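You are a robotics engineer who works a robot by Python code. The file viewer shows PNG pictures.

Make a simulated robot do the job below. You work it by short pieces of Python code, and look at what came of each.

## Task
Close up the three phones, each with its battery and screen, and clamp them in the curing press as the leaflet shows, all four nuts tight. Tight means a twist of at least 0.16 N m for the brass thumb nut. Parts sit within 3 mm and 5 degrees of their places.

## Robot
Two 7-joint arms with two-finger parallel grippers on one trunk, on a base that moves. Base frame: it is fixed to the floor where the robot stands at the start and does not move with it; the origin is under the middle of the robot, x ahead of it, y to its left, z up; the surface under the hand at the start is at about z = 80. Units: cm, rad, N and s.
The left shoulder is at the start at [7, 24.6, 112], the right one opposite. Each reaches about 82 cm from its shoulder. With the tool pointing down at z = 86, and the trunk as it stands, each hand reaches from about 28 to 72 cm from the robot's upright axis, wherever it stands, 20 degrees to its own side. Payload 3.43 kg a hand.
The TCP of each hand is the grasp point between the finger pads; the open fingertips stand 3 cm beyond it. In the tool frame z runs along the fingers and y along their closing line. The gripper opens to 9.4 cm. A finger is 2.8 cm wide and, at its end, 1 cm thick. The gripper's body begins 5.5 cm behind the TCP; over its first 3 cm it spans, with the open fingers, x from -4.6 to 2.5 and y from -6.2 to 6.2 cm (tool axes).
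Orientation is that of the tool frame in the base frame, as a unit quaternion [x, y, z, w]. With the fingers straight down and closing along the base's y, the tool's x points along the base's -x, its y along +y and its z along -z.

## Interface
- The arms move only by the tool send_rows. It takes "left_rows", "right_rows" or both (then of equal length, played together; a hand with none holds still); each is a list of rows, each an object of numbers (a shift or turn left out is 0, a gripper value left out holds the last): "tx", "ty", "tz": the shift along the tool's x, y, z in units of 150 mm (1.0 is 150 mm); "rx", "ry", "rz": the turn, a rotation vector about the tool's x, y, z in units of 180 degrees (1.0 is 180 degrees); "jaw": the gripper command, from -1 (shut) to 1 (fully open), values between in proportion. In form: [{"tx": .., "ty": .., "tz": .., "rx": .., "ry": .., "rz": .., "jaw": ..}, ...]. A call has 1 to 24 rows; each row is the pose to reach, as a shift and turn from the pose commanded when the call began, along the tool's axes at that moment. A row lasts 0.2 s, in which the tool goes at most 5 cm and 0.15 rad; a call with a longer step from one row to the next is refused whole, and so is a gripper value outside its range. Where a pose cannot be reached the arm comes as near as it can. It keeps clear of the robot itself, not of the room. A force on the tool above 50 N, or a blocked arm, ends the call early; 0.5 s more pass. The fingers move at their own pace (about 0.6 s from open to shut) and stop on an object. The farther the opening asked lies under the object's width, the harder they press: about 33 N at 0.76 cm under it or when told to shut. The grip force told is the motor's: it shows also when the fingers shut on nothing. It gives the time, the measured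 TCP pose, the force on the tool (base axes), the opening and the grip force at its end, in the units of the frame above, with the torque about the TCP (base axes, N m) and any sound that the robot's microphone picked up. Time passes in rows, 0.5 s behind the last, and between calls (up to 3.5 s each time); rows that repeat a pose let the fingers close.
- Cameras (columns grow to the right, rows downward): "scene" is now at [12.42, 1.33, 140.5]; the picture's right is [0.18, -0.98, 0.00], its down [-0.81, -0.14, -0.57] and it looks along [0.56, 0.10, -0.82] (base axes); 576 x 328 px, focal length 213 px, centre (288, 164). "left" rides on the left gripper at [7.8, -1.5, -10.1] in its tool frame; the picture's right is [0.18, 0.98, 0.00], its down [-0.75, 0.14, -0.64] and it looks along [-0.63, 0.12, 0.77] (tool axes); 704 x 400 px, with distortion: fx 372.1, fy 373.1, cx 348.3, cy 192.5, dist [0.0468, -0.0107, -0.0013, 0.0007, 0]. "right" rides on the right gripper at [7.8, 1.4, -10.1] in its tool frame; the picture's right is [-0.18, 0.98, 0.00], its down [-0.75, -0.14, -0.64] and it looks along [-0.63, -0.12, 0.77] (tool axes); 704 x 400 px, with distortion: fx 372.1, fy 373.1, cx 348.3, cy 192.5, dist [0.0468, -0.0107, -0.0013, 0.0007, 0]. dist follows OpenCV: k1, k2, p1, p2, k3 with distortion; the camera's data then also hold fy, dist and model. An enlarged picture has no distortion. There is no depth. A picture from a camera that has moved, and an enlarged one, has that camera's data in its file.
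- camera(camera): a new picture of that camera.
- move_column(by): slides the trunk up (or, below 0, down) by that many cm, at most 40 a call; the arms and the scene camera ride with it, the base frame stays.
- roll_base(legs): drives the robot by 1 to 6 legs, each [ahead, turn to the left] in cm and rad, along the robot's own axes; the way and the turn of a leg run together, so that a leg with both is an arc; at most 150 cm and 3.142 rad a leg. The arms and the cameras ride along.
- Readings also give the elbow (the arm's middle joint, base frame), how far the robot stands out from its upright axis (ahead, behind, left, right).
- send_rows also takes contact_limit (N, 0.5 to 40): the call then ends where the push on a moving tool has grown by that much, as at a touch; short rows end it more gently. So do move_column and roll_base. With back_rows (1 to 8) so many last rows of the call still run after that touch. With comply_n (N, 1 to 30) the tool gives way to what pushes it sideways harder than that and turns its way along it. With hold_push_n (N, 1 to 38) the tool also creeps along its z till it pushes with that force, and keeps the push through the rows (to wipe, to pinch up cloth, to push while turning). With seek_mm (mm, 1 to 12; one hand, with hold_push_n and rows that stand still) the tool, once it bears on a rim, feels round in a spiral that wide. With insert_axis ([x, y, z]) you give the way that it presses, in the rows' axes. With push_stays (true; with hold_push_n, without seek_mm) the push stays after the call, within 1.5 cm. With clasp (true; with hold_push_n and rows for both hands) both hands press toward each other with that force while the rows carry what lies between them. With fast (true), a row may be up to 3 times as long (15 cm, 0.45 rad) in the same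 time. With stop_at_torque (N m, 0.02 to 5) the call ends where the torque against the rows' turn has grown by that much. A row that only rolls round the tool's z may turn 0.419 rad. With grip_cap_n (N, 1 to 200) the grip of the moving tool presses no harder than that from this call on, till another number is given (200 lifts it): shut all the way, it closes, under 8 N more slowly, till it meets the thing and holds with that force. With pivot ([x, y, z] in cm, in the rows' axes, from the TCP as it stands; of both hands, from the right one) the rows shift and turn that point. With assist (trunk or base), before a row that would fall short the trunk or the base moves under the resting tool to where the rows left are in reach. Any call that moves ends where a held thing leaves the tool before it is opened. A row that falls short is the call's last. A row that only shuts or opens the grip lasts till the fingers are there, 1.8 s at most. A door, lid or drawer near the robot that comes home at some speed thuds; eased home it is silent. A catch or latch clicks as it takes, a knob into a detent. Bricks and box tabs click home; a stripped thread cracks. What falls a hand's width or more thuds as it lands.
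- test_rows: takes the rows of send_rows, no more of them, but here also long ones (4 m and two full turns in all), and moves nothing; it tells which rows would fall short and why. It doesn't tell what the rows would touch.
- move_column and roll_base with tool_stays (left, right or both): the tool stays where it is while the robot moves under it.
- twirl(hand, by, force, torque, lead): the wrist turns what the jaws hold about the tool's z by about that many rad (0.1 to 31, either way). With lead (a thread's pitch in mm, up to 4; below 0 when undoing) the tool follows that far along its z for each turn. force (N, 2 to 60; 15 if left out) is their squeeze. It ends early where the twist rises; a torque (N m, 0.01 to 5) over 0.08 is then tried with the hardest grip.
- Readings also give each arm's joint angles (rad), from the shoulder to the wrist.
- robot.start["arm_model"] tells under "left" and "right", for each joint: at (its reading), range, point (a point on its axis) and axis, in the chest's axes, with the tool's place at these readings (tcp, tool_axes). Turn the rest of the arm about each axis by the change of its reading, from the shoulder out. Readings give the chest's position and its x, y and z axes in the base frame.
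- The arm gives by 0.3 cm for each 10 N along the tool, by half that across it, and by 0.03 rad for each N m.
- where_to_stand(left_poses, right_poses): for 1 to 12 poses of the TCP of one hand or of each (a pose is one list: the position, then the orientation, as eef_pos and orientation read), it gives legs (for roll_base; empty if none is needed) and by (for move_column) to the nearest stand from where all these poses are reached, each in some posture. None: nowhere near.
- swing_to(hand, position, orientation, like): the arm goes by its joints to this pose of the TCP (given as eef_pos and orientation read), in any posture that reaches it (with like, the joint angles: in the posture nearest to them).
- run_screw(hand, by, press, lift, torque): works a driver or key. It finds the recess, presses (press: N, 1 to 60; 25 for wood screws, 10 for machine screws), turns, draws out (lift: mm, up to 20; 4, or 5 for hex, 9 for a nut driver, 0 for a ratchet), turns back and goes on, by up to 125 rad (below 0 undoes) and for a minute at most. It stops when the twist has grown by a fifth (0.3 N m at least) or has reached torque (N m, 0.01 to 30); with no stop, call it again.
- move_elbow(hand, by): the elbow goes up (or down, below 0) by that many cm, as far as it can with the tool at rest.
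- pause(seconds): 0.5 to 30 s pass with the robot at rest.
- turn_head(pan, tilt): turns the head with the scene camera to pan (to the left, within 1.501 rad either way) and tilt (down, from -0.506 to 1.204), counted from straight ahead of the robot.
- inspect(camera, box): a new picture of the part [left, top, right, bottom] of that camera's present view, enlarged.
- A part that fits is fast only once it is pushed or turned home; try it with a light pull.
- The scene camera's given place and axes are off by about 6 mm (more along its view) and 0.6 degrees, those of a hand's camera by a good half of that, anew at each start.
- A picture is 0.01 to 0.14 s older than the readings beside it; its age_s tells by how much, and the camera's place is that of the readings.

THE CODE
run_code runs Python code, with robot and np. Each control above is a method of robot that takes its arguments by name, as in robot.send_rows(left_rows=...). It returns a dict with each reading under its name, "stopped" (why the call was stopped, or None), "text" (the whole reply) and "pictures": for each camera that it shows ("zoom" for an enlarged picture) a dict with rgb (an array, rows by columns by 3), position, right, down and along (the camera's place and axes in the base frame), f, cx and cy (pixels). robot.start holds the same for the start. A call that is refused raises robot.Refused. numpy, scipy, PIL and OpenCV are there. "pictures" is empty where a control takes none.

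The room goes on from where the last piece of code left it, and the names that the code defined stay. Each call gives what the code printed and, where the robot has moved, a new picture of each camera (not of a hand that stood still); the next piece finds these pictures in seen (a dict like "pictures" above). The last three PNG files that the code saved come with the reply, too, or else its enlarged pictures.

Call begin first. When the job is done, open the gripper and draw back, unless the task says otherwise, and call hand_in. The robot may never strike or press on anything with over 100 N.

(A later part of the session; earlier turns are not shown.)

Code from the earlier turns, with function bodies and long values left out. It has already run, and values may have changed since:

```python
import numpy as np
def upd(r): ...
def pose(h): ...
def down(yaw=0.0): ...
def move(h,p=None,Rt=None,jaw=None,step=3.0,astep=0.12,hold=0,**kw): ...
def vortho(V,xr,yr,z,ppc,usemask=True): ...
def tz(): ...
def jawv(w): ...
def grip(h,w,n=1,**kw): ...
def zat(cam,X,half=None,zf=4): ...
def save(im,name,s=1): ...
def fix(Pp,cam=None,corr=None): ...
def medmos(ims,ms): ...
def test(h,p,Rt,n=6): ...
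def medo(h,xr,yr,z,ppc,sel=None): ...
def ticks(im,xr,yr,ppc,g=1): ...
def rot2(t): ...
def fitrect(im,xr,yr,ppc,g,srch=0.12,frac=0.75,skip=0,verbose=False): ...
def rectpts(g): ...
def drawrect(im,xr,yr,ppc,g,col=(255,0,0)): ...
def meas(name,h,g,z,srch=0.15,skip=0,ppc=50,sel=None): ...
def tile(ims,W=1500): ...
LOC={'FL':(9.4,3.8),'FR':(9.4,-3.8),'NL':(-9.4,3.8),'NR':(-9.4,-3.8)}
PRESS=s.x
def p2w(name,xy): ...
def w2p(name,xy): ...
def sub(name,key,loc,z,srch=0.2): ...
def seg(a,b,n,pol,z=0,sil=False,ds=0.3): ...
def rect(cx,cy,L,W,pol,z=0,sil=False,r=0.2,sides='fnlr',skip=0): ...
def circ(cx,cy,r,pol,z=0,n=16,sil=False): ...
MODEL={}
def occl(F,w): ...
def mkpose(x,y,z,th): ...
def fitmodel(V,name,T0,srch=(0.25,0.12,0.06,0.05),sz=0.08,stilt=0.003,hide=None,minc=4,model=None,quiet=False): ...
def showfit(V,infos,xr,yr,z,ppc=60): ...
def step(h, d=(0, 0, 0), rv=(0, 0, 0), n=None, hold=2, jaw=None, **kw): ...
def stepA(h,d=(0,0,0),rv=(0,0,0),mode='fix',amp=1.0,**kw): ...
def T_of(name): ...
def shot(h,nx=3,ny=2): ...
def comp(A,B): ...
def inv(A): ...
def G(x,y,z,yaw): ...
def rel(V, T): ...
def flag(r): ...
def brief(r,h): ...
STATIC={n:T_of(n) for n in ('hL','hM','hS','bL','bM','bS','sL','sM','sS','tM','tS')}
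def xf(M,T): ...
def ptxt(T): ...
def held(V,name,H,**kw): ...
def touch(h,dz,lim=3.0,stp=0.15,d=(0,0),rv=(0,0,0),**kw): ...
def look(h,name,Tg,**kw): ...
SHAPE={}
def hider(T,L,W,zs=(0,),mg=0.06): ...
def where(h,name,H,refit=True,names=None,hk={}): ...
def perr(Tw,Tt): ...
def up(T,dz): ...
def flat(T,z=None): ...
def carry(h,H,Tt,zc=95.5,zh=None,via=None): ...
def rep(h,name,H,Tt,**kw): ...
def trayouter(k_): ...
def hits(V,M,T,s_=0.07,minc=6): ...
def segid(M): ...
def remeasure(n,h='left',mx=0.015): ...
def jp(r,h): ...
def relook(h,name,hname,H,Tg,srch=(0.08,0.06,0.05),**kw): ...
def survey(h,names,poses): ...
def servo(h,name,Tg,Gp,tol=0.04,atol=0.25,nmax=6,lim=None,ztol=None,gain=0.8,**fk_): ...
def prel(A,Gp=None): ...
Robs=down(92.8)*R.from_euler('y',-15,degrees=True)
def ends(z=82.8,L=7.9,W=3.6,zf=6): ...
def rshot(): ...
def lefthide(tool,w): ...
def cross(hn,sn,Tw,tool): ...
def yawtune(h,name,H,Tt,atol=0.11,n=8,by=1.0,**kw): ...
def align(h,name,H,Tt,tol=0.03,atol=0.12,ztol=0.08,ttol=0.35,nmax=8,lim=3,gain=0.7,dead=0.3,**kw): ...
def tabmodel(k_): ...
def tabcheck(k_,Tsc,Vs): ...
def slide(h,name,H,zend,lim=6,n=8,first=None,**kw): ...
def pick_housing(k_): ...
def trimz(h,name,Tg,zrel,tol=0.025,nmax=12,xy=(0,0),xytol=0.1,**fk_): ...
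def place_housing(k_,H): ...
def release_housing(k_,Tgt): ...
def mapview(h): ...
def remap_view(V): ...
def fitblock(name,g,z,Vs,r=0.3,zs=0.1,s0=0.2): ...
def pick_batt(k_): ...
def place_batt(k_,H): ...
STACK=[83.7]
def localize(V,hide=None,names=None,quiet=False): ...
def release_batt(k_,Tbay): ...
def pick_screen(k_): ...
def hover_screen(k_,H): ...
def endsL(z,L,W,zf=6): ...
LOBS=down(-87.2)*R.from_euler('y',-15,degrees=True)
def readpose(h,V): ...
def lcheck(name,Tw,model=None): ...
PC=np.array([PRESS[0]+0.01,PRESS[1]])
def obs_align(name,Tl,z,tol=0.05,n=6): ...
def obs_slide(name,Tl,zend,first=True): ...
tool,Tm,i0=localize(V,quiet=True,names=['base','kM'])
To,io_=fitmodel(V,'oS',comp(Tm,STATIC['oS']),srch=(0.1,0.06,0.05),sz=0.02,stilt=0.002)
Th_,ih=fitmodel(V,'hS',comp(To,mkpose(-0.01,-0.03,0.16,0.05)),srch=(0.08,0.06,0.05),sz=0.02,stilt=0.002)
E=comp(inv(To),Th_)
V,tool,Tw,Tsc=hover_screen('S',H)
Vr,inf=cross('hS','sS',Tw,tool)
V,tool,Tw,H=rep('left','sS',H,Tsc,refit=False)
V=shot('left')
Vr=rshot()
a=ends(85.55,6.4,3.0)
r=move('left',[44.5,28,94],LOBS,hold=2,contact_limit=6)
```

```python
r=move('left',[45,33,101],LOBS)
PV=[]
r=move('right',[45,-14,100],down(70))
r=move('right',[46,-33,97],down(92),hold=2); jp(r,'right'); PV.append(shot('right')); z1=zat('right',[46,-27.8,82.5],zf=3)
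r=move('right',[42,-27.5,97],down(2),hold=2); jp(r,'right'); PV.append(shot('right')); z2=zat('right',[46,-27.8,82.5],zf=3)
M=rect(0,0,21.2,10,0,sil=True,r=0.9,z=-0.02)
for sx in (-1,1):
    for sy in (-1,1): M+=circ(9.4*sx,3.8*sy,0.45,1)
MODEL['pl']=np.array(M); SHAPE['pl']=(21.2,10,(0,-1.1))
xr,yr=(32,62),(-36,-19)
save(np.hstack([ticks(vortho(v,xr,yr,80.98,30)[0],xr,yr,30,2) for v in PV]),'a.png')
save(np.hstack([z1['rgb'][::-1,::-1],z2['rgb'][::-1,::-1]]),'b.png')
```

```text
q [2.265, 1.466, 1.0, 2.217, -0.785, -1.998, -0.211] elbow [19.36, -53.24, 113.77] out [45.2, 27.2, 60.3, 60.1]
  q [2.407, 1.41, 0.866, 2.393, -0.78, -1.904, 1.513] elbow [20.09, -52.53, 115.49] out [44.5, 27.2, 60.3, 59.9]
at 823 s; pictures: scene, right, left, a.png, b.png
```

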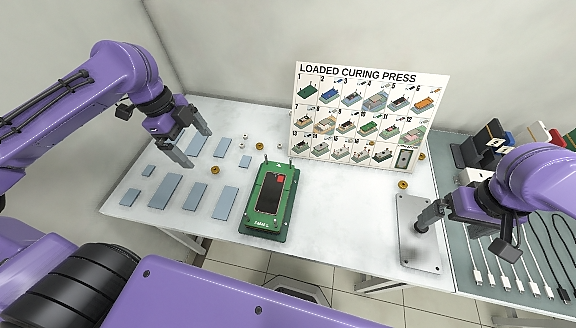

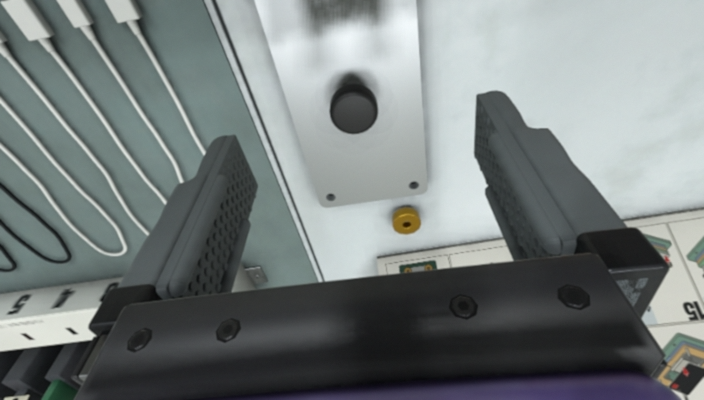

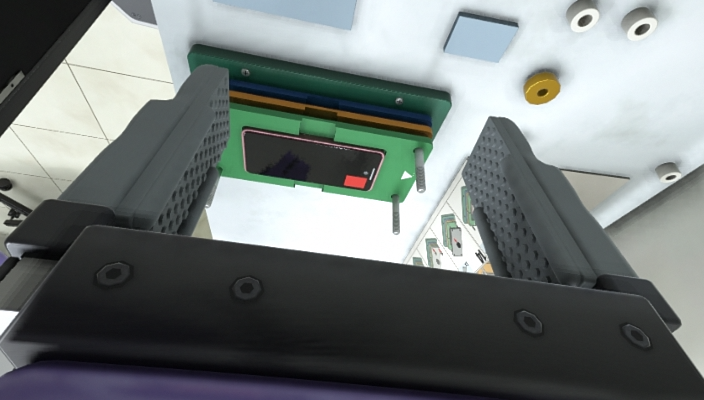

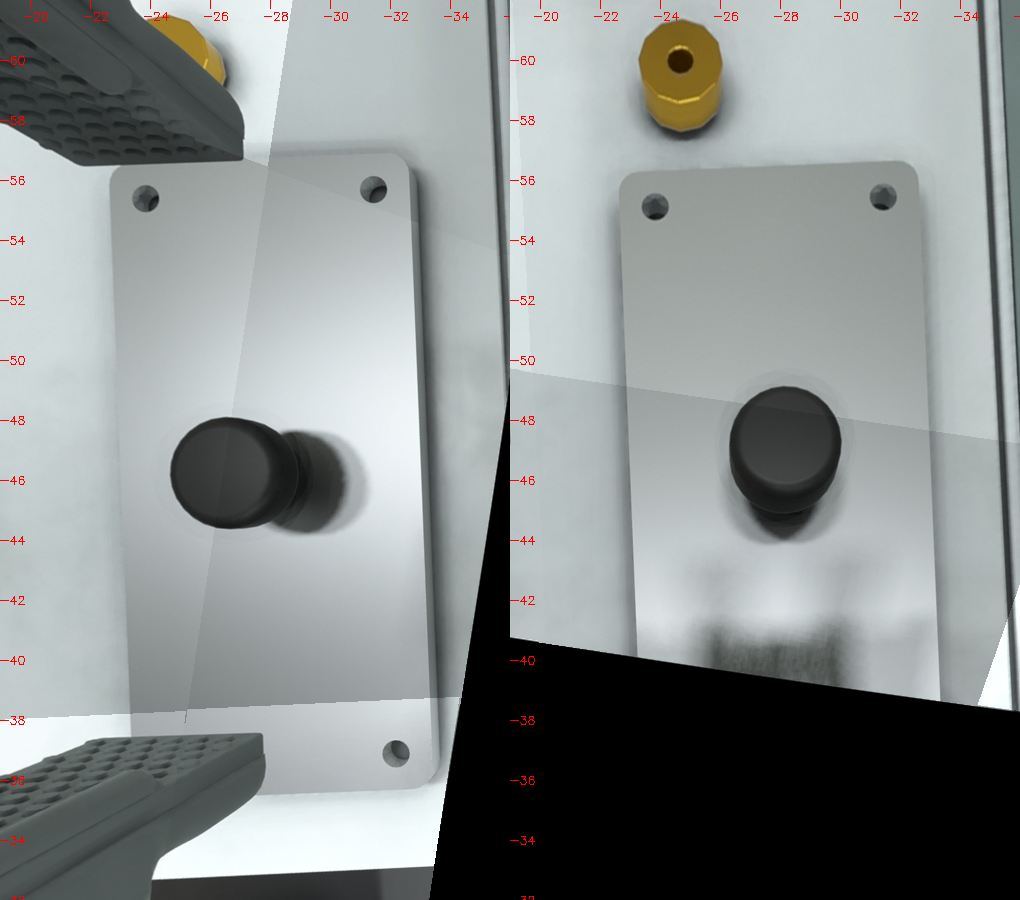

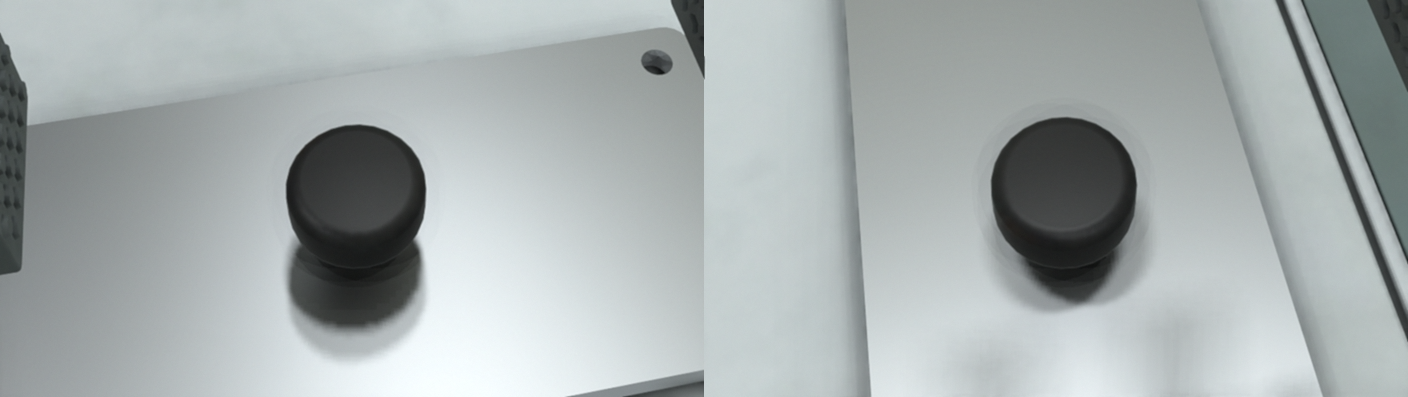

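```python
Tpl=mkpose(46.05,-27.98,80.95,2.3)
for v in PV: fitmodel(v,'pl',Tpl,sz=0.15)
gp=comp(Tpl,G(0,0,8,0)); r=move('right',gp[0],gp[1],jaw=jawv(5.0),hold=1,contact_limit=6); jp(r,'right')
V,T,info=servo('right','pl',Tpl,G(0,0,7.0,0),tol=0.12,atol=0.35,lim=4)
V,T,info=servo('right','pl',T,G(0,0,3.8,0),tol=0.1,atol=0.35,lim=4,nmax=4)
r=grip('right',0,5,grip_cap_n=200); brief(r,'right')
V=shot('right'); T,info=fitmodel(V,'pl',T); H=inv(rel(V,T)); print(prel(inv(H)))
r=step('right',(0,0,1.5),n=6,hold=4); brief(r,'right')
V=shot('right'); T,H,info=held(V,'pl',H,stilt=0.02); print(prel(inv(H)),ptxt(T),info['sd'])
save(showfit(V,[info],(38,58),(-36,-20),T[0][2],45),'a.png')
```

```text
pl c [ 46.141 -28.028  81.02 ] ypr [ 2.31  0.06 -0.01] n 116 / 136 inl 116 med 0.003 sd [0.005 0.005 0.007] 0.04
pl c [ 45.868 -28.01   81.039] ypr [ 2.36  0.1  -0.1 ] n 165 / 168 inl 165 med 0.001 sd [0.014 0.002 0.009] 0.02
  q [2.089, 1.302, 0.895, 2.262, -1.103, -1.62, 1.363] elbow [23.43, -51.98, 115.2] out [44.5, 27.2, 60.3, 59.2]
  err [ 0.107 -0.136 -0.981] [0.37 0.23 0.06] inl 82 / 84
  err [-0.042 -0.02  -0.001] [-0.11  0.13  0.04] inl 82 / 83
  err [-0.049 -0.021 -3.196] [-0.08  0.11  0.06] inl 82 / 83
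  err [-0.071 -0.055  0.002] [-0.1   0.03  0.06] inl 35 / 42
right p [46.03, -28.06, 84.88] F [-1.6, -1.0, 1.2] M [0.08, -0.07, 0.04] w 3.33 gf 33.4
pl c [ 45.871 -28.054  81.001] ypr [ 2.3  -0.07  0.04] n 42 / 44 inl 42 med 0.0 sd [0.5   0.021 0.01 ] 0.08
pos [0.239 0.000 3.816] rot [0.18 0.20 0.03]
right p [46.06, -27.91, 86.3] F [0.6, 0.6, -4.6] M [0.01, 0.03, 0.03] w 3.33 gf 32.7
pos [0.238 0.001 3.816] rot [0.18 0.18 0.04] [ 45.887 -27.917  82.482] ypr [ 2.14  0.12 -0.09] [0.4996421  0.03863169 0.02724019 0.01968225 0.00468043 0.00180022]
at 834 s; pictures: scene, right, a.png
```

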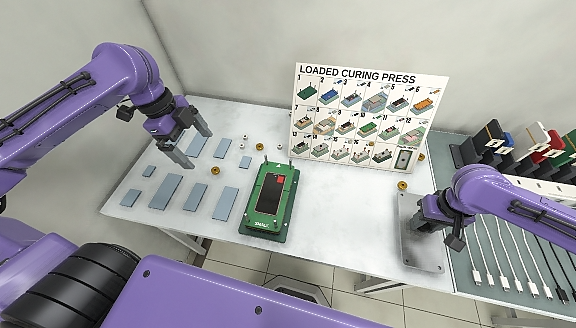

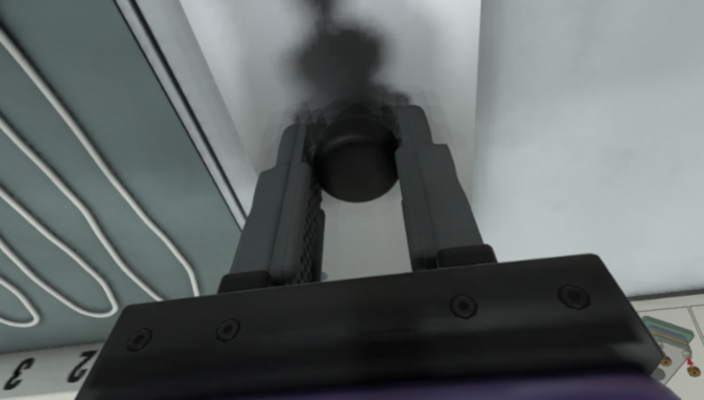

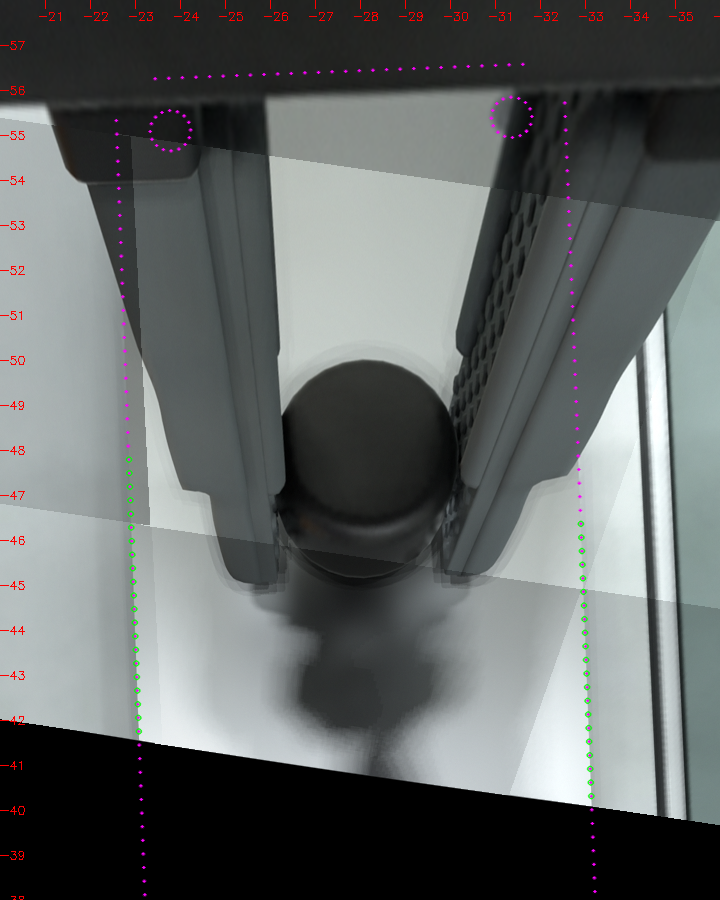

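```python
H=inv((np.array([0.08,0.0,3.816]),inv(H)[1]))
p,Rt=pose('right'); r=move('right',[p[0],p[1],96.8],Rt,step=1.5)
TP=mkpose(PC[0],PC[1],92.8,PRESS[2]); tg=comp(TP,inv(H))
r=move('right',[45,-8,96.8],tg[1],step=2); jp(r,'right')
r=move('right',[tg[0][0],tg[0][1],96.6],tg[1],step=1.5,hold=1,contact_limit=6); jp(r,'right')
V=shot('right'); Tw=comp(readpose('right',V),H); r=step('right',up(TP,-1.4)[0]-Tw[0],contact_limit=3)
V=shot('right'); T,H,info=held(V,'pl',H); Tw=comp(readpose('right',V),H); print('right says',ptxt(Tw))
Vl,Tl,inf=lcheck('pl',Tw)
save(showfit(Vl,inf,(32,60),(5,30),91.3,35),'a.png')
```

```text
q [2.166, 0.614, 1.129, 2.149, -0.759, -1.501, 1.751] elbow [35.67, -39.36, 124.68] out [44.5, 27.2, 60.3, 46.4]
  q [2.058, -0.131, 1.264, 1.508, -0.602, -1.503, 1.871] elbow [39.52, -18.12, 124.19] out [44.6, 27.2, 60.3, 30.9]
right says [44.631 14.264 91.302] ypr [ 2.44 -0.06  0.08]
  left sees [44.695 14.291 91.295] ypr [ 2.56 -0.01  0.06] inl 117 136 map 96 [0.012 0.012 0.028]
at 849 s; pictures: scene, right, a.png
```

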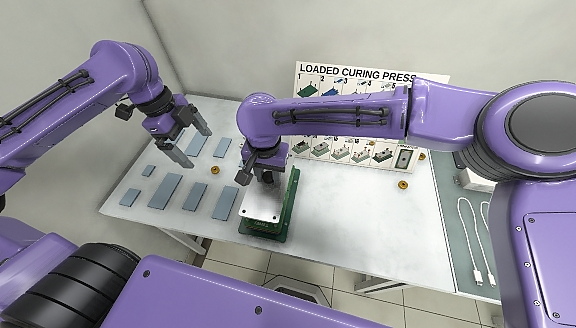

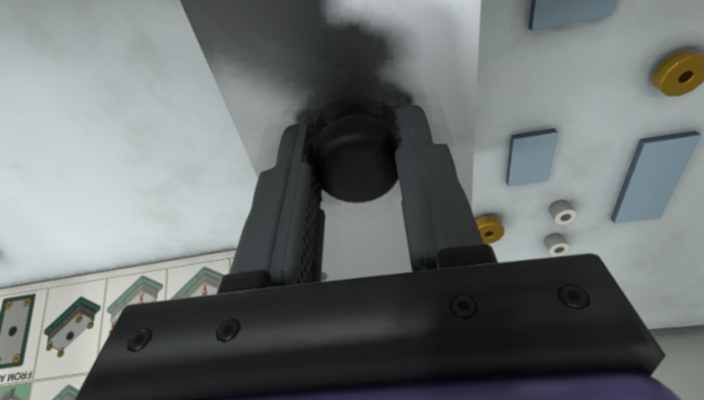

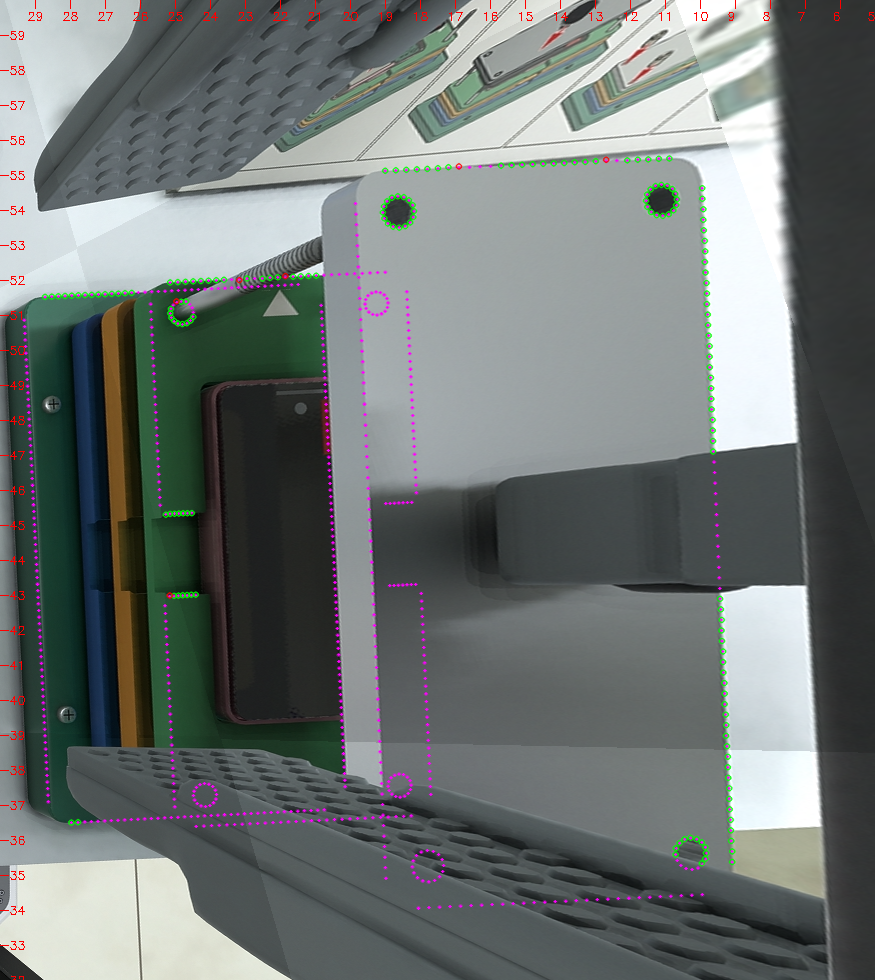

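```python
Tl=obs_align('pl',Tl,91.25)
Tl=obs_slide('pl',Tl,87.2)
save(zat('scene',[44.6,14,87],zf=3),'b.png',2)
```

```text
left sees [44.733 14.204 91.33 ] ypr [ 2.59  0.01 -0.  ] inl 116 137 map 91 [0.012 0.012 0.028]
  left sees [44.649 14.298 91.303] ypr [ 3.18 -0.35  0.24] inl 92 137 map 90 [0.011 0.012 0.028]
  left sees [44.768 14.046 91.17 ] ypr [ 4.78 -1.15  0.24] inl 95 141 map 93 [0.012 0.013 0.028]
  left sees [44.751 13.983 91.159] ypr [ 5.27 -1.41  0.28] inl 100 141 map 92 [0.011 0.013 0.028]
  left sees [44.658 14.296 91.277] ypr [ 5.3  -1.42  0.38] inl 101 141 map 92 [0.011 0.013 0.029]
  left sees [44.645 14.29  91.292] ypr [ 5.4  -1.47  0.55] inl 101 141 map 93 [0.011 0.013 0.029]
STOPPED: stopped in row 17 (right hand): the force on the tool changed by as much as was asked; the commanded pose now 
right p [44.63, 14.16, 93.96] F [0.7, 0.1, -5.3] M [-0.03, -0.07, -0.02] w 3.33 gf 33.0
  left sees [44.434 14.555 90.231] ypr [ 2.94 -0.24  0.31] inl 113 130 map 84 [0.011 0.013 0.03 ]
stopped on the tips
at 858 s; pictures: scene, right, b.png
```

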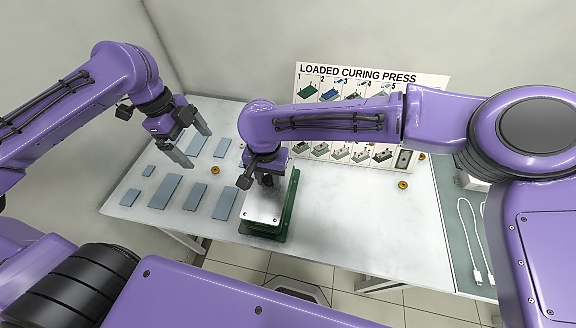

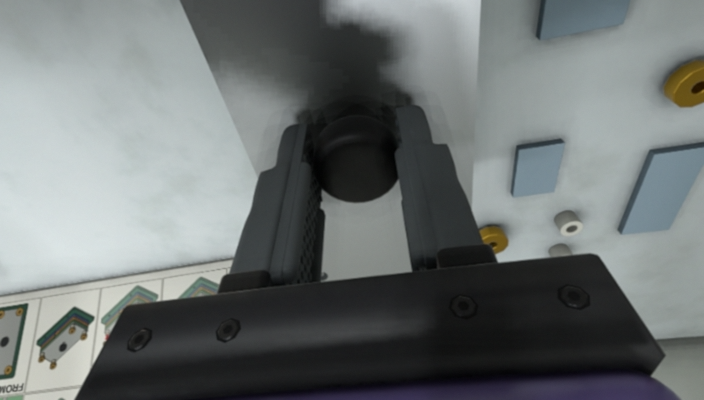

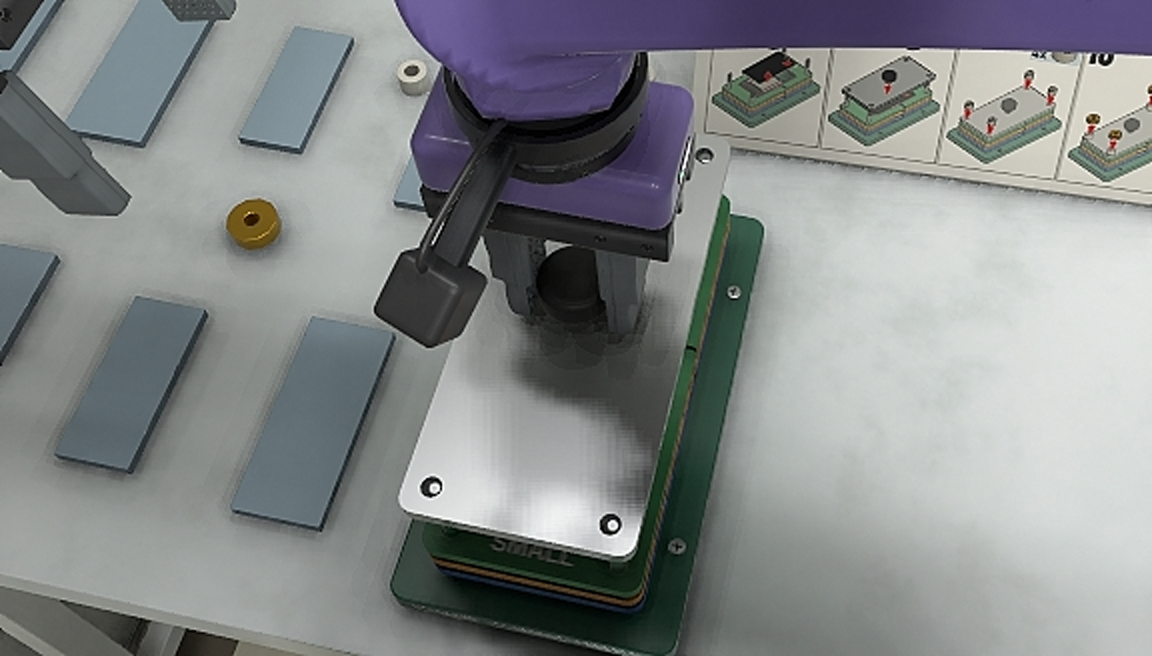

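```python
for it in range(4):
    V=shot('right'); T,H,info=held(V,'pl',H); tool=readpose('right',V); Tw=comp(tool,H); print(ptxt(Tw))
    dz=Tw[0][2]-87.15
    if dz<0.15: break
    r=touch('right',min(dz,1.6),6,0.12)
save(zat('scene',[44.6,14,87],zf=3),'b.png',2)
```

```text
[44.589 14.262 90.151] ypr [ 2.73 -0.11  0.1 ]
right p [44.64, 14.25, 92.58] F [-1.3, -1.6, -4.5] M [-0.1, 0.03, 0.03] w 3.33 gf 32.4
[44.598 14.181 88.653] ypr [ 2.8  -0.21 -0.02]
right p [44.69, 14.15, 90.95] F [1.2, -1.6, -3.7] M [-0.1, -0.07, 0.03] w 3.33 gf 33.0
[44.631 14.213 87.11 ] ypr [ 2.75 -0.28 -0.08]
at 864 s; pictures: scene, right, b.png
```

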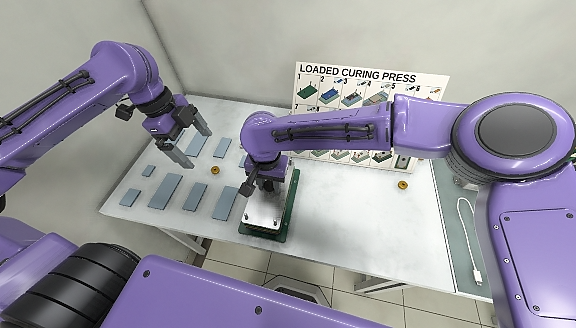

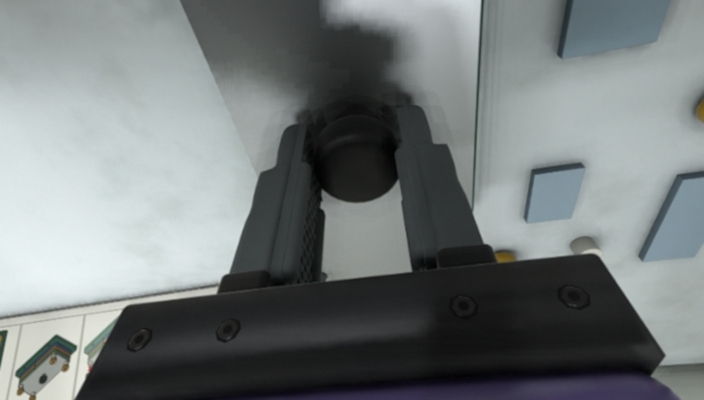

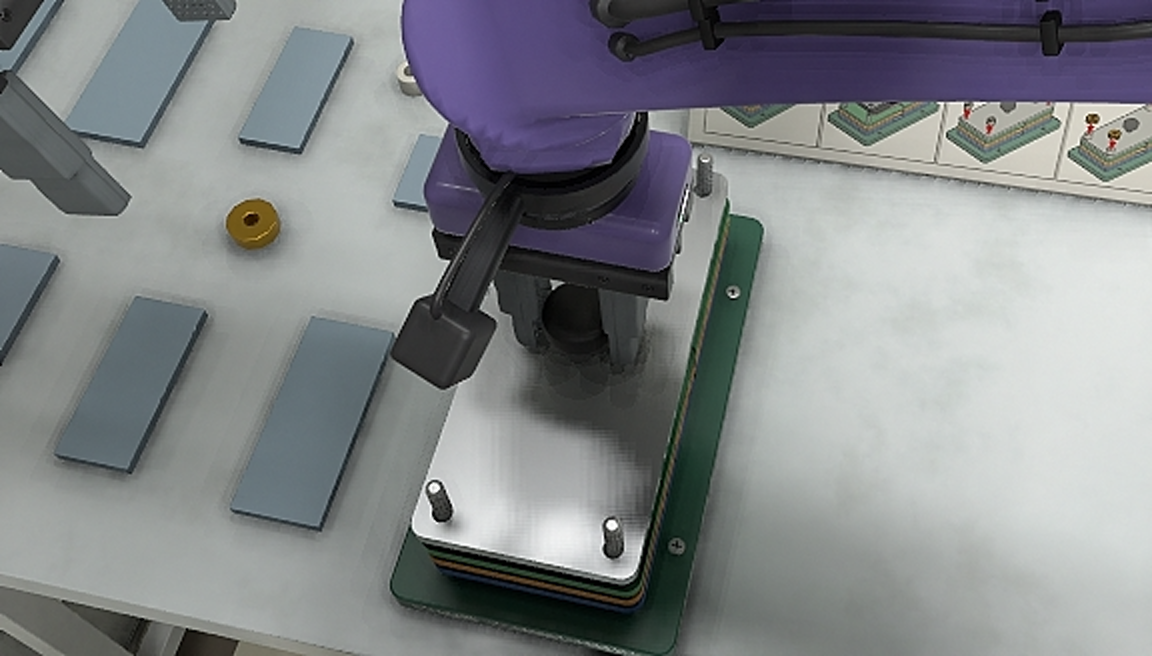

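```python
r=touch('right',0.8,7,0.05)
V=shot('right'); T,H,info=held(V,'pl',H); print(ptxt(comp(readpose('right',V),H)))
r=grip('right',5.0,3); brief(r,'right')
r=step('right',(0,0,4),n=4,contact_limit=4); r=step('right',(0,0,4))
r=move('right',[45.5,-9,100],down(40),jaw=1); jp(r,'right')
STATIC.pop('oS'); STACK[0]=86.3; STATIC['pl']=mkpose(PC[0],PC[1],86.68,PRESS[2])
r=move('left',[46,26,100],down(0)); r=upd(robot.move_elbow(hand='left',by=18)); jp(r,'left')
V=survey('left',['pl'],[(42,18,99,3),(40,17,99,3)])
V,Tw,info=look('left','pl',STATIC['pl'],stilt=0.02,srch=(0.08,0.05))
save(showfit(V,[info],(33,58),(5,24),86.68,35),'a.png')
ims=[]
for c in ((66.2,31.2),(61.8,30.9),(65.1,17.6),(82.7,17.8),(63.0,24.5),(49.7,35.5)):
    xr,yr=(c[0]-2,c[0]+2),(c[1]-2,c[1]+2); ims.append(ticks(medo('left',xr,yr,81.28,70),xr,yr,70))
save(tile(ims,900),'b.png')
```

```text
STOPPED: stopped in row 13 (right hand): the force on the tool changed by as much as was asked; the commanded pose now 
right p [44.63, 14.23, 90.55] F [2.8, 0.4, -4.7] M [-0.04, 0.01, -0.02] w 3.33 gf 33.3
[44.575 14.204 86.755] ypr [ 2.74 -0.11 -0.1 ]
right p [44.65, 14.19, 90.55] F [-0.3, -0.6, -0.1] M [-0.01, 0.0, -0.01] w 5.05 gf 0.1
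  q [2.077, 0.695, 1.293, 2.126, -0.686, -1.707, 1.176] elbow [35.46, -40.72, 122.83] out [44.5, 27.2, 60.4, 47.9]
  q [2.96, 0.705, 0.241, 2.232, -0.504, -1.264, 1.016] elbow [20.69, 43.16, 133.48] out [45.1, 27.2, 50.5, 47.9]
pl [44.601 14.258 86.677] ypr [ 2.81 -0.02  0.01] 108 116 sd [0.017 0.003 0.011] 0.03 map 82
pl [44.558 14.256 86.68 ] ypr [ 2.81 -0.02 -0.02] 127 136 sd [0.013 0.002 0.009] 0.02 map 103
-> pl [44.58  14.257 86.679] ypr [2.81 0.   0.  ]
pl [44.559 14.256 86.68 ] ypr [ 2.81 -0.02 -0.07] inl (np.int64(127), np.int64(136), array([0.014, 0.003, 0.01 ])) map 102
at 880 s; pictures: scene, right, left, a.png, b.png
```

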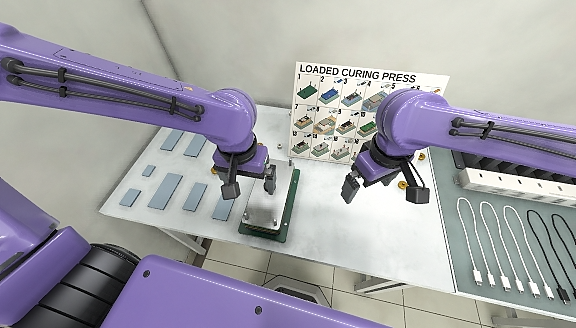

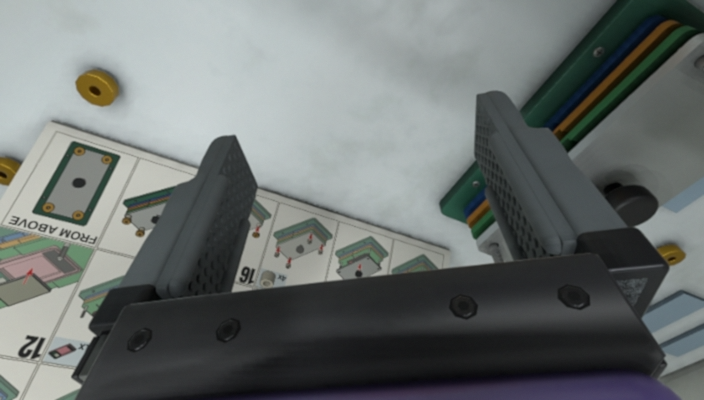

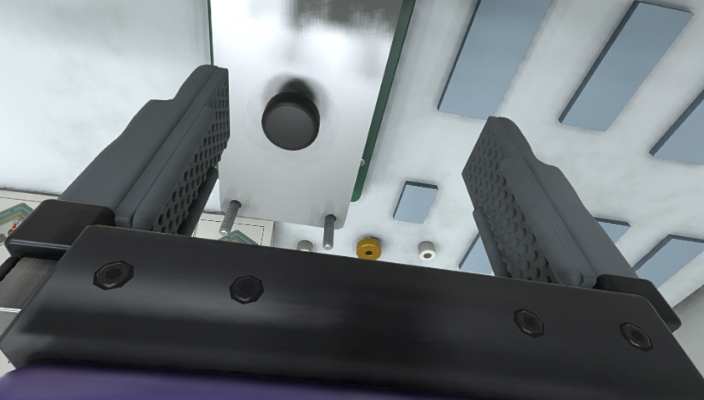

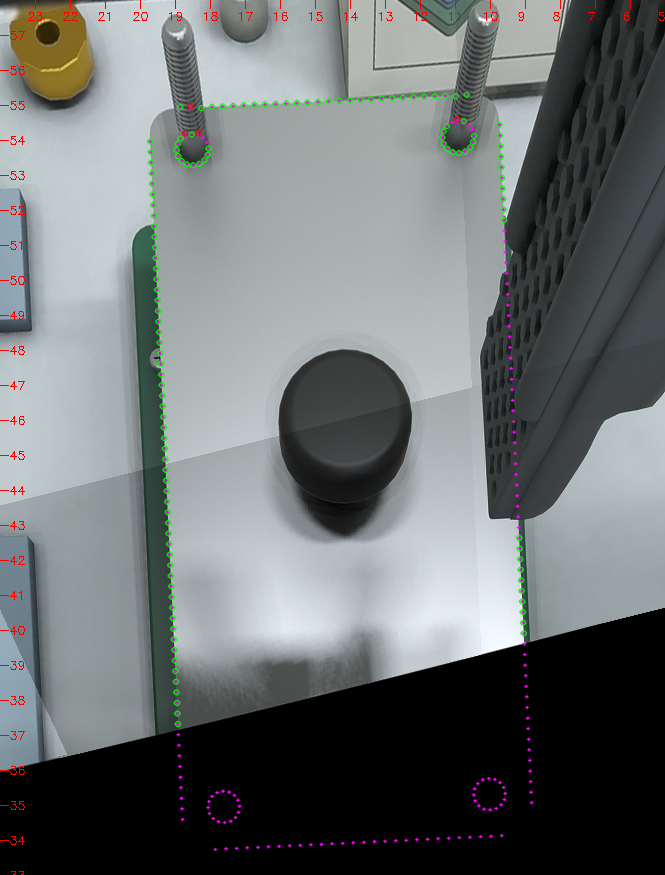

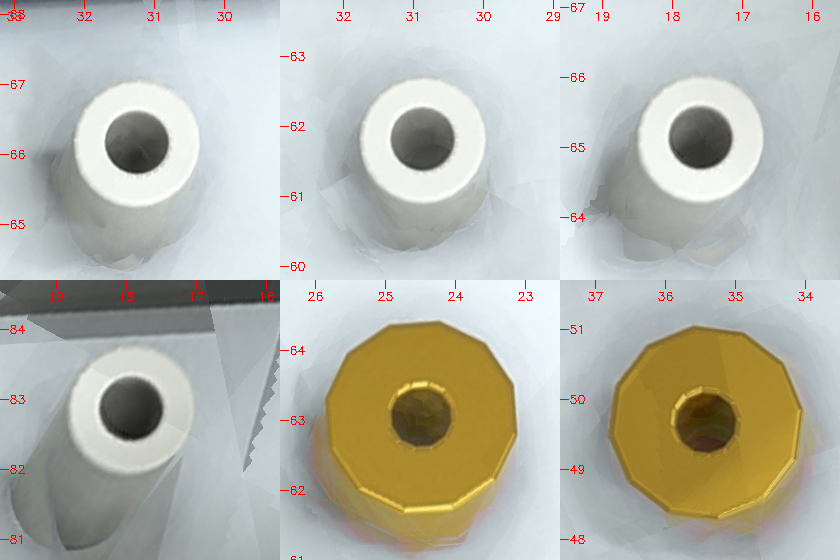

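```python
STATIC['pl']=mkpose(44.595,14.255,86.68,2.81)
MODEL['sp']=np.array(circ(0,0,0.45,1,n=24)+circ(0,0,0.89,-1,n=36)); SHAPE['sp']=(1.8,1.8,(0,-0.7,-1.4))
POSTXY={n:rot2(PRESS[2])@LOC[n]+PRESS[:2] for n in LOC}
SP={'A':(66.17,31.24),'B':(61.83,30.86),'C':(65.13,17.59),'D':(82.86,17.93)}
SC=(0.2,0.1,0.06,0.05)
def pick_round(h,n,xy,yaw,wopen,cap,zrel=2.0,ztop=81.28):
    T0=mkpose(xy[0],xy[1],ztop,yaw); gp=comp(T0,G(0,0,6,0)); p,Rt=pose(h)
    r=move(h,[gp[0][0],gp[0][1],max(p[2],96)],gp[1],jaw=jawv(wopen)); r=move(h,gp[0],gp[1],hold=1,contact_limit=5); jp(r,h)
    V,T,info=servo(h,n,T0,G(0,0,3.8,0),tol=0.1,atol=0.6,lim=3,srch=SC,sz=0.05,stilt=0.001)
    V,T,info=trimz(h,n,mkpose(T[0][0],T[0][1],ztop,yaw),zrel,tol=0.1,xytol=0.06,srch=SC,sz=0.05,stilt=0.001)
    r=grip(h,0,2,grip_cap_n=cap); r=grip(h,0,3); brief(r,h)
    V=shot(h); T,info=fitmodel(V,n,mkpose(T[0][0],T[0][1],ztop,yaw),srch=SC,sz=0.05,stilt=0.001); H=inv(rel(V,T)); print(prel(inv(H)))
    r=step(h,(0,0,2),n=5,hold=2); brief(r,h)
    V=shot(h); T,H,info=held(V,n,H,srch=(0.1,0.05),sz=0.03,stilt=0.001); print(prel(inv(H)))
    c=T[0]; save(showfit(V,[info],(c[0]-3,c[0]+3),(c[1]-3,c[1]+3),c[2],100),'a.png'); return H
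H=pick_round('left','sp',SP['B'],3,2.9,12)
```

```text
q [2.166, 0.682, 0.532, 1.557, -0.702, -1.189, 0.855] elbow [35.1, 41.77, 122.88] out [61.1, 27.2, 49.5, 47.8]
  err [-0.133 -0.067 -2.021] [-0.16  0.17 -0.11] inl 59 / 60
  err [ 0.004  0.04  -0.063] [ 0.08 -0.31  0.31] inl 53 / 60
   [-0.004 -0.038  3.862]   [ 0.076 -0.015  1.882]   [-0.035 -0.017  1.99 ]
left p [61.74, 30.68, 83.36] F [0.6, -0.4, 1.3] M [0.02, 0.01, -0.01] w 1.7 gf 9.8
sp c [61.728 30.708 81.272] ypr [ 3.  0. -0.] n 38 / 38 inl 27 med 0.012 sd [0.025 0.012 0.043] 2.86
pos [-0.000 0.013 2.048] rot [0.02 0.35 -0.39]
left p [61.8, 30.88, 85.4] F [0.1, 0.2, -0.2] M [-0.01, -0.04, 0.0] w 1.7 gf 10.6
pos [0.003 0.010 2.050] rot [0.02 0.35 -0.39]
at 895 s; pictures: scene, left, a.png
```

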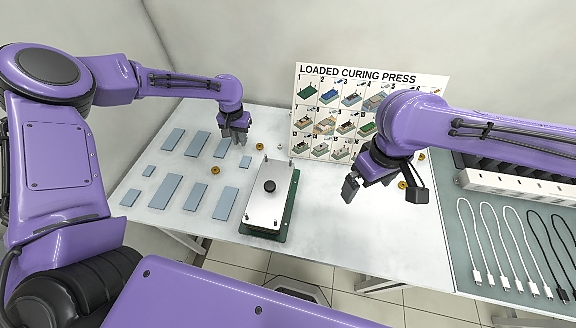

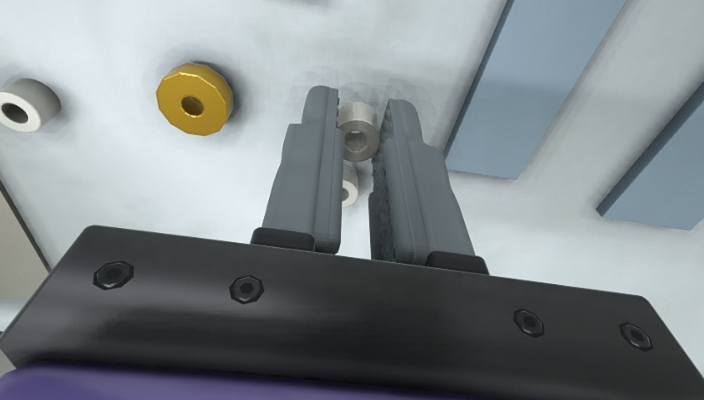

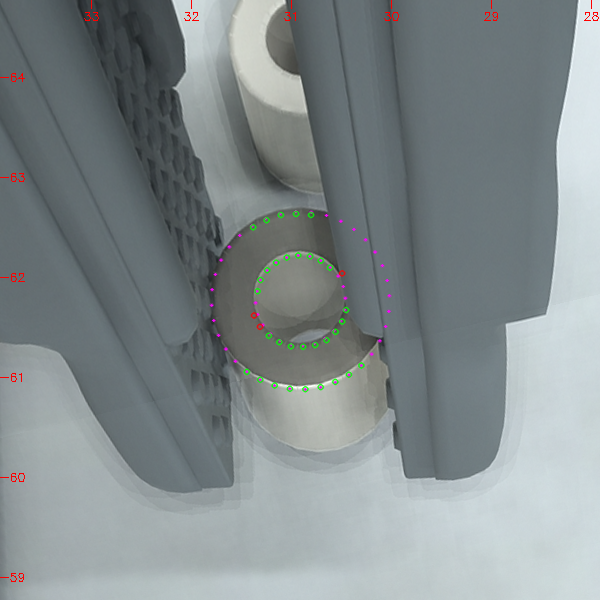

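```python
def post_hover(h,n,H,pn,ztop,yaw=None,zc=96.5):
    yaw=PRESS[2] if yaw is None else yaw
    Tt=mkpose(*POSTXY[pn],ztop,yaw); carry(h,H,Tt,zc=zc)
    for it in range(8):
        V,tool,Tw,H=where(h,n,H,refit=False); i2=V['infos'][1]; Tr=comp(readpose(h,V),H); e,a=perr(Tw,Tt)
        print('  vis',(Tw[0]-Tt[0]).round(3),a.round(2),'read',(Tr[0]-Tt[0]).round(2),'map',None if i2 is None else (int((np.abs(i2['e'])<0.025).sum()),i2['sd'][:3].round(3)))
        if i2 is None or np.abs(Tr[0]-Tw[0]).max()>0.25: Tw=Tr
        d=Tt[0]-Tw[0]
        if np.abs(d[:2]).max()<0.04 and abs(d[2])<0.1 or it==7: break
        rv=(Tt[1]*Tw[1].inv()).as_rotvec(); rv=rv*(np.degrees(np.abs(rv))>0.4)*[1,1,0]
        r=step(h,d*(1 if np.abs(d).max()>0.25 else 0.7),rv,contact_limit=3)
        if r['stopped']: break
    return V,Tw,Tt
V,Tw,Tt=post_hover('left','sp',H,'FL',91.55)
save(showfit(V,V['infos'],(46,62),(5,28),86.68,40),'a.png')
save(zat('right',[53.85,18.45,90],zf=6)['rgb'][::-1,::-1],'b.png',1.5)
```

```text
[2.473, 0.564, 0.606, 1.929, -0.576, -1.257, 1.208] [31.42, 38.78, 130.3]
  vis [-0.062  0.036  2.903] [ 0.2  -0.2  -0.11] read [-0.09  0.01  2.92] map (76, array([0.013, 0.004, 0.013]))
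  vis [-0.041  0.011 -0.009] [ 0.16 -0.19 -0.2 ] read [-0.04 -0.05 -0.01] map (79, array([0.013, 0.004, 0.01 ]))
  vis [0.083 0.052 0.086] [ 0.13 -0.19 -0.17] read [0.07 0.06 0.08] map (73, array([0.014, 0.004, 0.011]))
  vis [ 0.004  0.018 -0.038] [ 0.15 -0.24 -0.19] read [-0.    0.01 -0.05] map (77, array([0.013, 0.004, 0.011]))
at 901 s; pictures: scene, left, a.png, b.png
```

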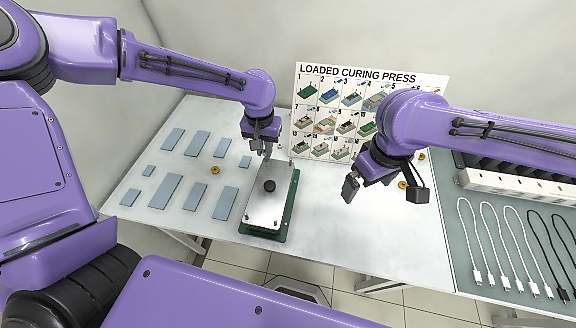

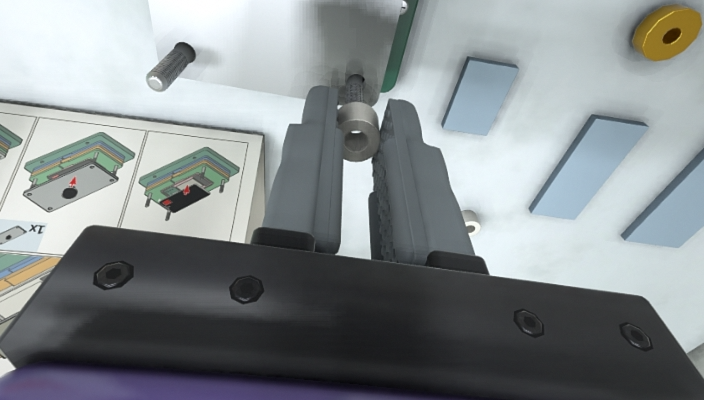

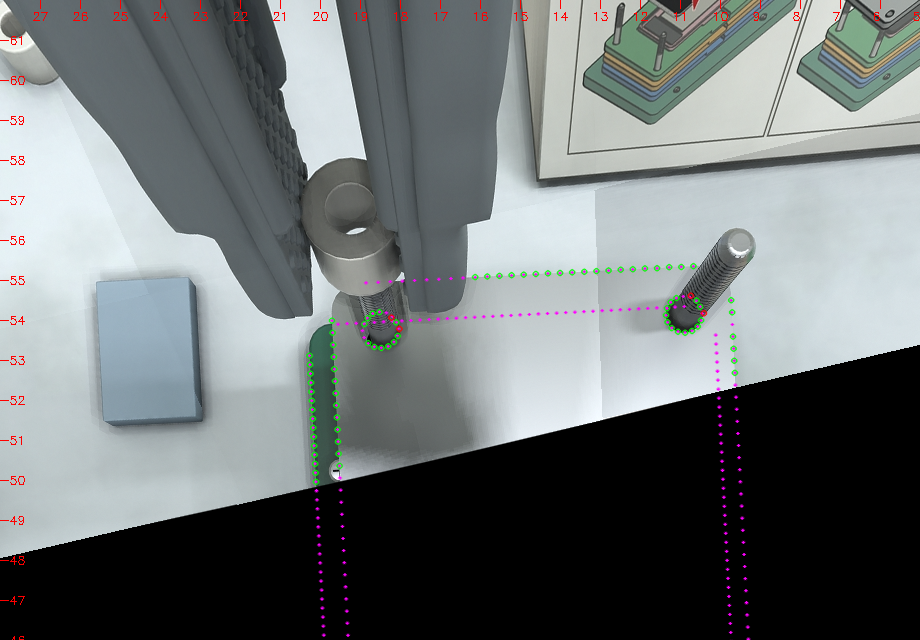

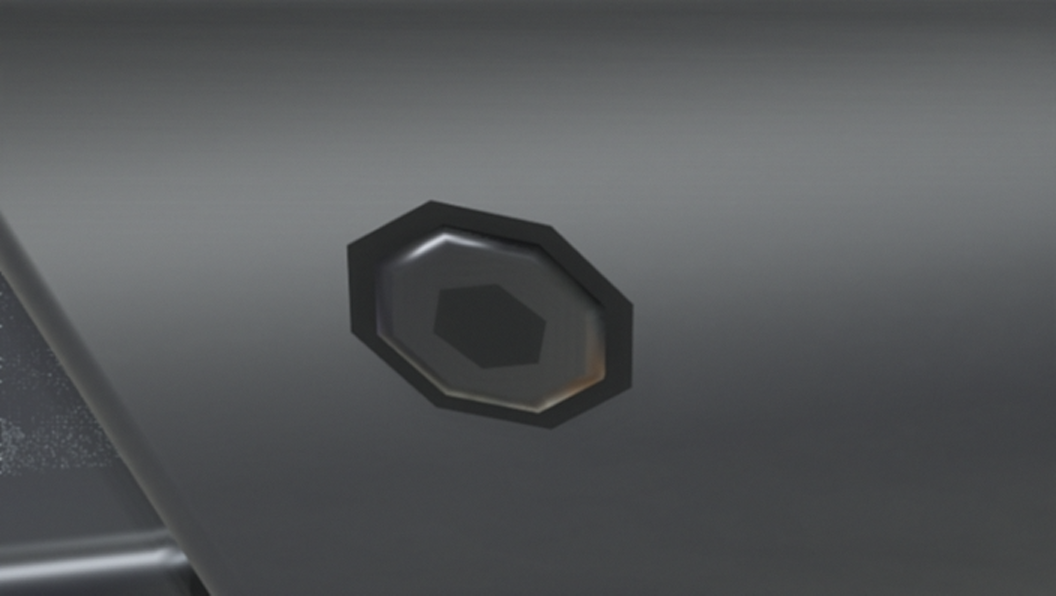

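```python
import inspect as _i
print(pose('left'), pose('right'))
r=robot.camera(camera='left'); save(r['pictures']['left']['rgb'] if False else r['pictures']['left'],'l.png',1) if False else None
print(r['text'])
```

```text
(array([53.87, 18.47, 93.53]), Rotation.from_matrix(array([[-0.9991104 , -0.04197728, -0.0040402 ],
                            [-0.04198527,  0.99911639,  0.00191515],
                            [ 0.00395624,  0.00208307, -0.99999   ]]))) (array([45.27, -8.95, 99.87]), Rotation.from_matrix(array([[-0.76740418, -0.64114317, -0.00512457],
                            [-0.64115917,  0.76740418,  0.00239627],
                            [ 0.00239627,  0.00512457, -0.999984  ]])))
taken
at 901 s; pictures: none, as the robot has not moved
```

```python
r=touch('left',1.2,lim=3,stp=0.12)
if not r['stopped']:
    r=touch('left',2.1,lim=3,stp=0.15)
print(comp(pose('left'),H)[0])
save(zat('left',[53.85,18.46,88],zf=3),'a.png')
```

```text
left p [53.88, 18.44, 92.34] F [-0.8, -0.2, 0.4] M [-0.05, 0.0, 0.0] w 1.7 gf 9.5
STOPPED: stopped in row 9 (left hand): the force on the tool changed by as much as was asked; the commanded pose now li
left p [53.88, 18.37, 91.34] F [-0.6, -0.6, -0.3] M [-0.02, 0.01, 0.01] w 1.7 gf 9.1
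[53.88156734 18.3639815  89.28965389]
at 906 s; pictures: scene, left, a.png
```

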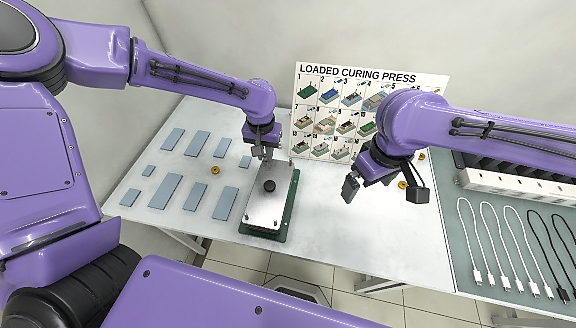

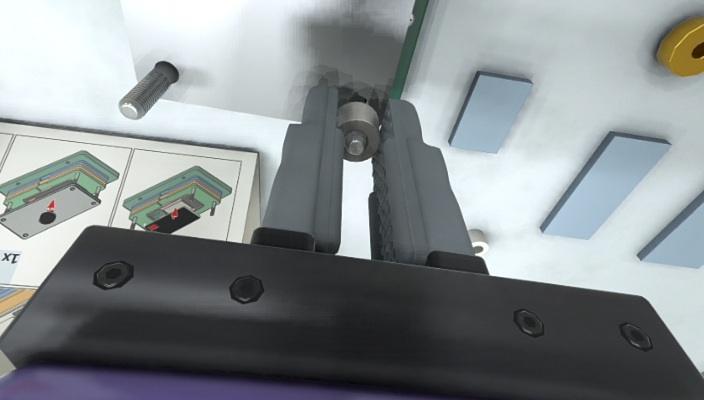

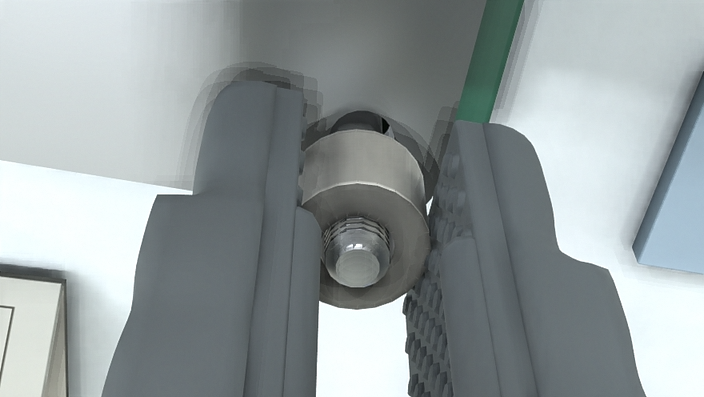

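```python
p,_=pose('left'); r=step('left',(53.86-p[0],18.46-p[1],0),hold=2); brief(r,'left')
p,_=pose('left')
r=touch('left',p[2]-90.05,lim=5,stp=0.1,d=(53.86-p[0],18.46-p[1]))
print(comp(pose('left'),H)[0])
r=upd(robot.pause(seconds=0.6)); brief(r,'left')
save(zat('left',[53.85,18.46,88],zf=3),'a.png')
```

```text
left p [53.89, 18.39, 91.35] F [-1.7, -3.4, 0.1] M [-0.09, 0.08, 0.0] w 1.7 gf 9.3
left p [53.81, 18.48, 90.19] F [0.3, -3.3, 0.7] M [-0.1, 0.02, 0.0] w 1.63 gf 9.7
[53.81169386 18.46990574 88.13967   ]
left p [53.81, 18.48, 90.18] F [0.2, -4.0, 1.7] M [-0.07, -0.01, 0.0] w 1.63 gf 10.3
at 910 s; pictures: scene, left, a.png
```

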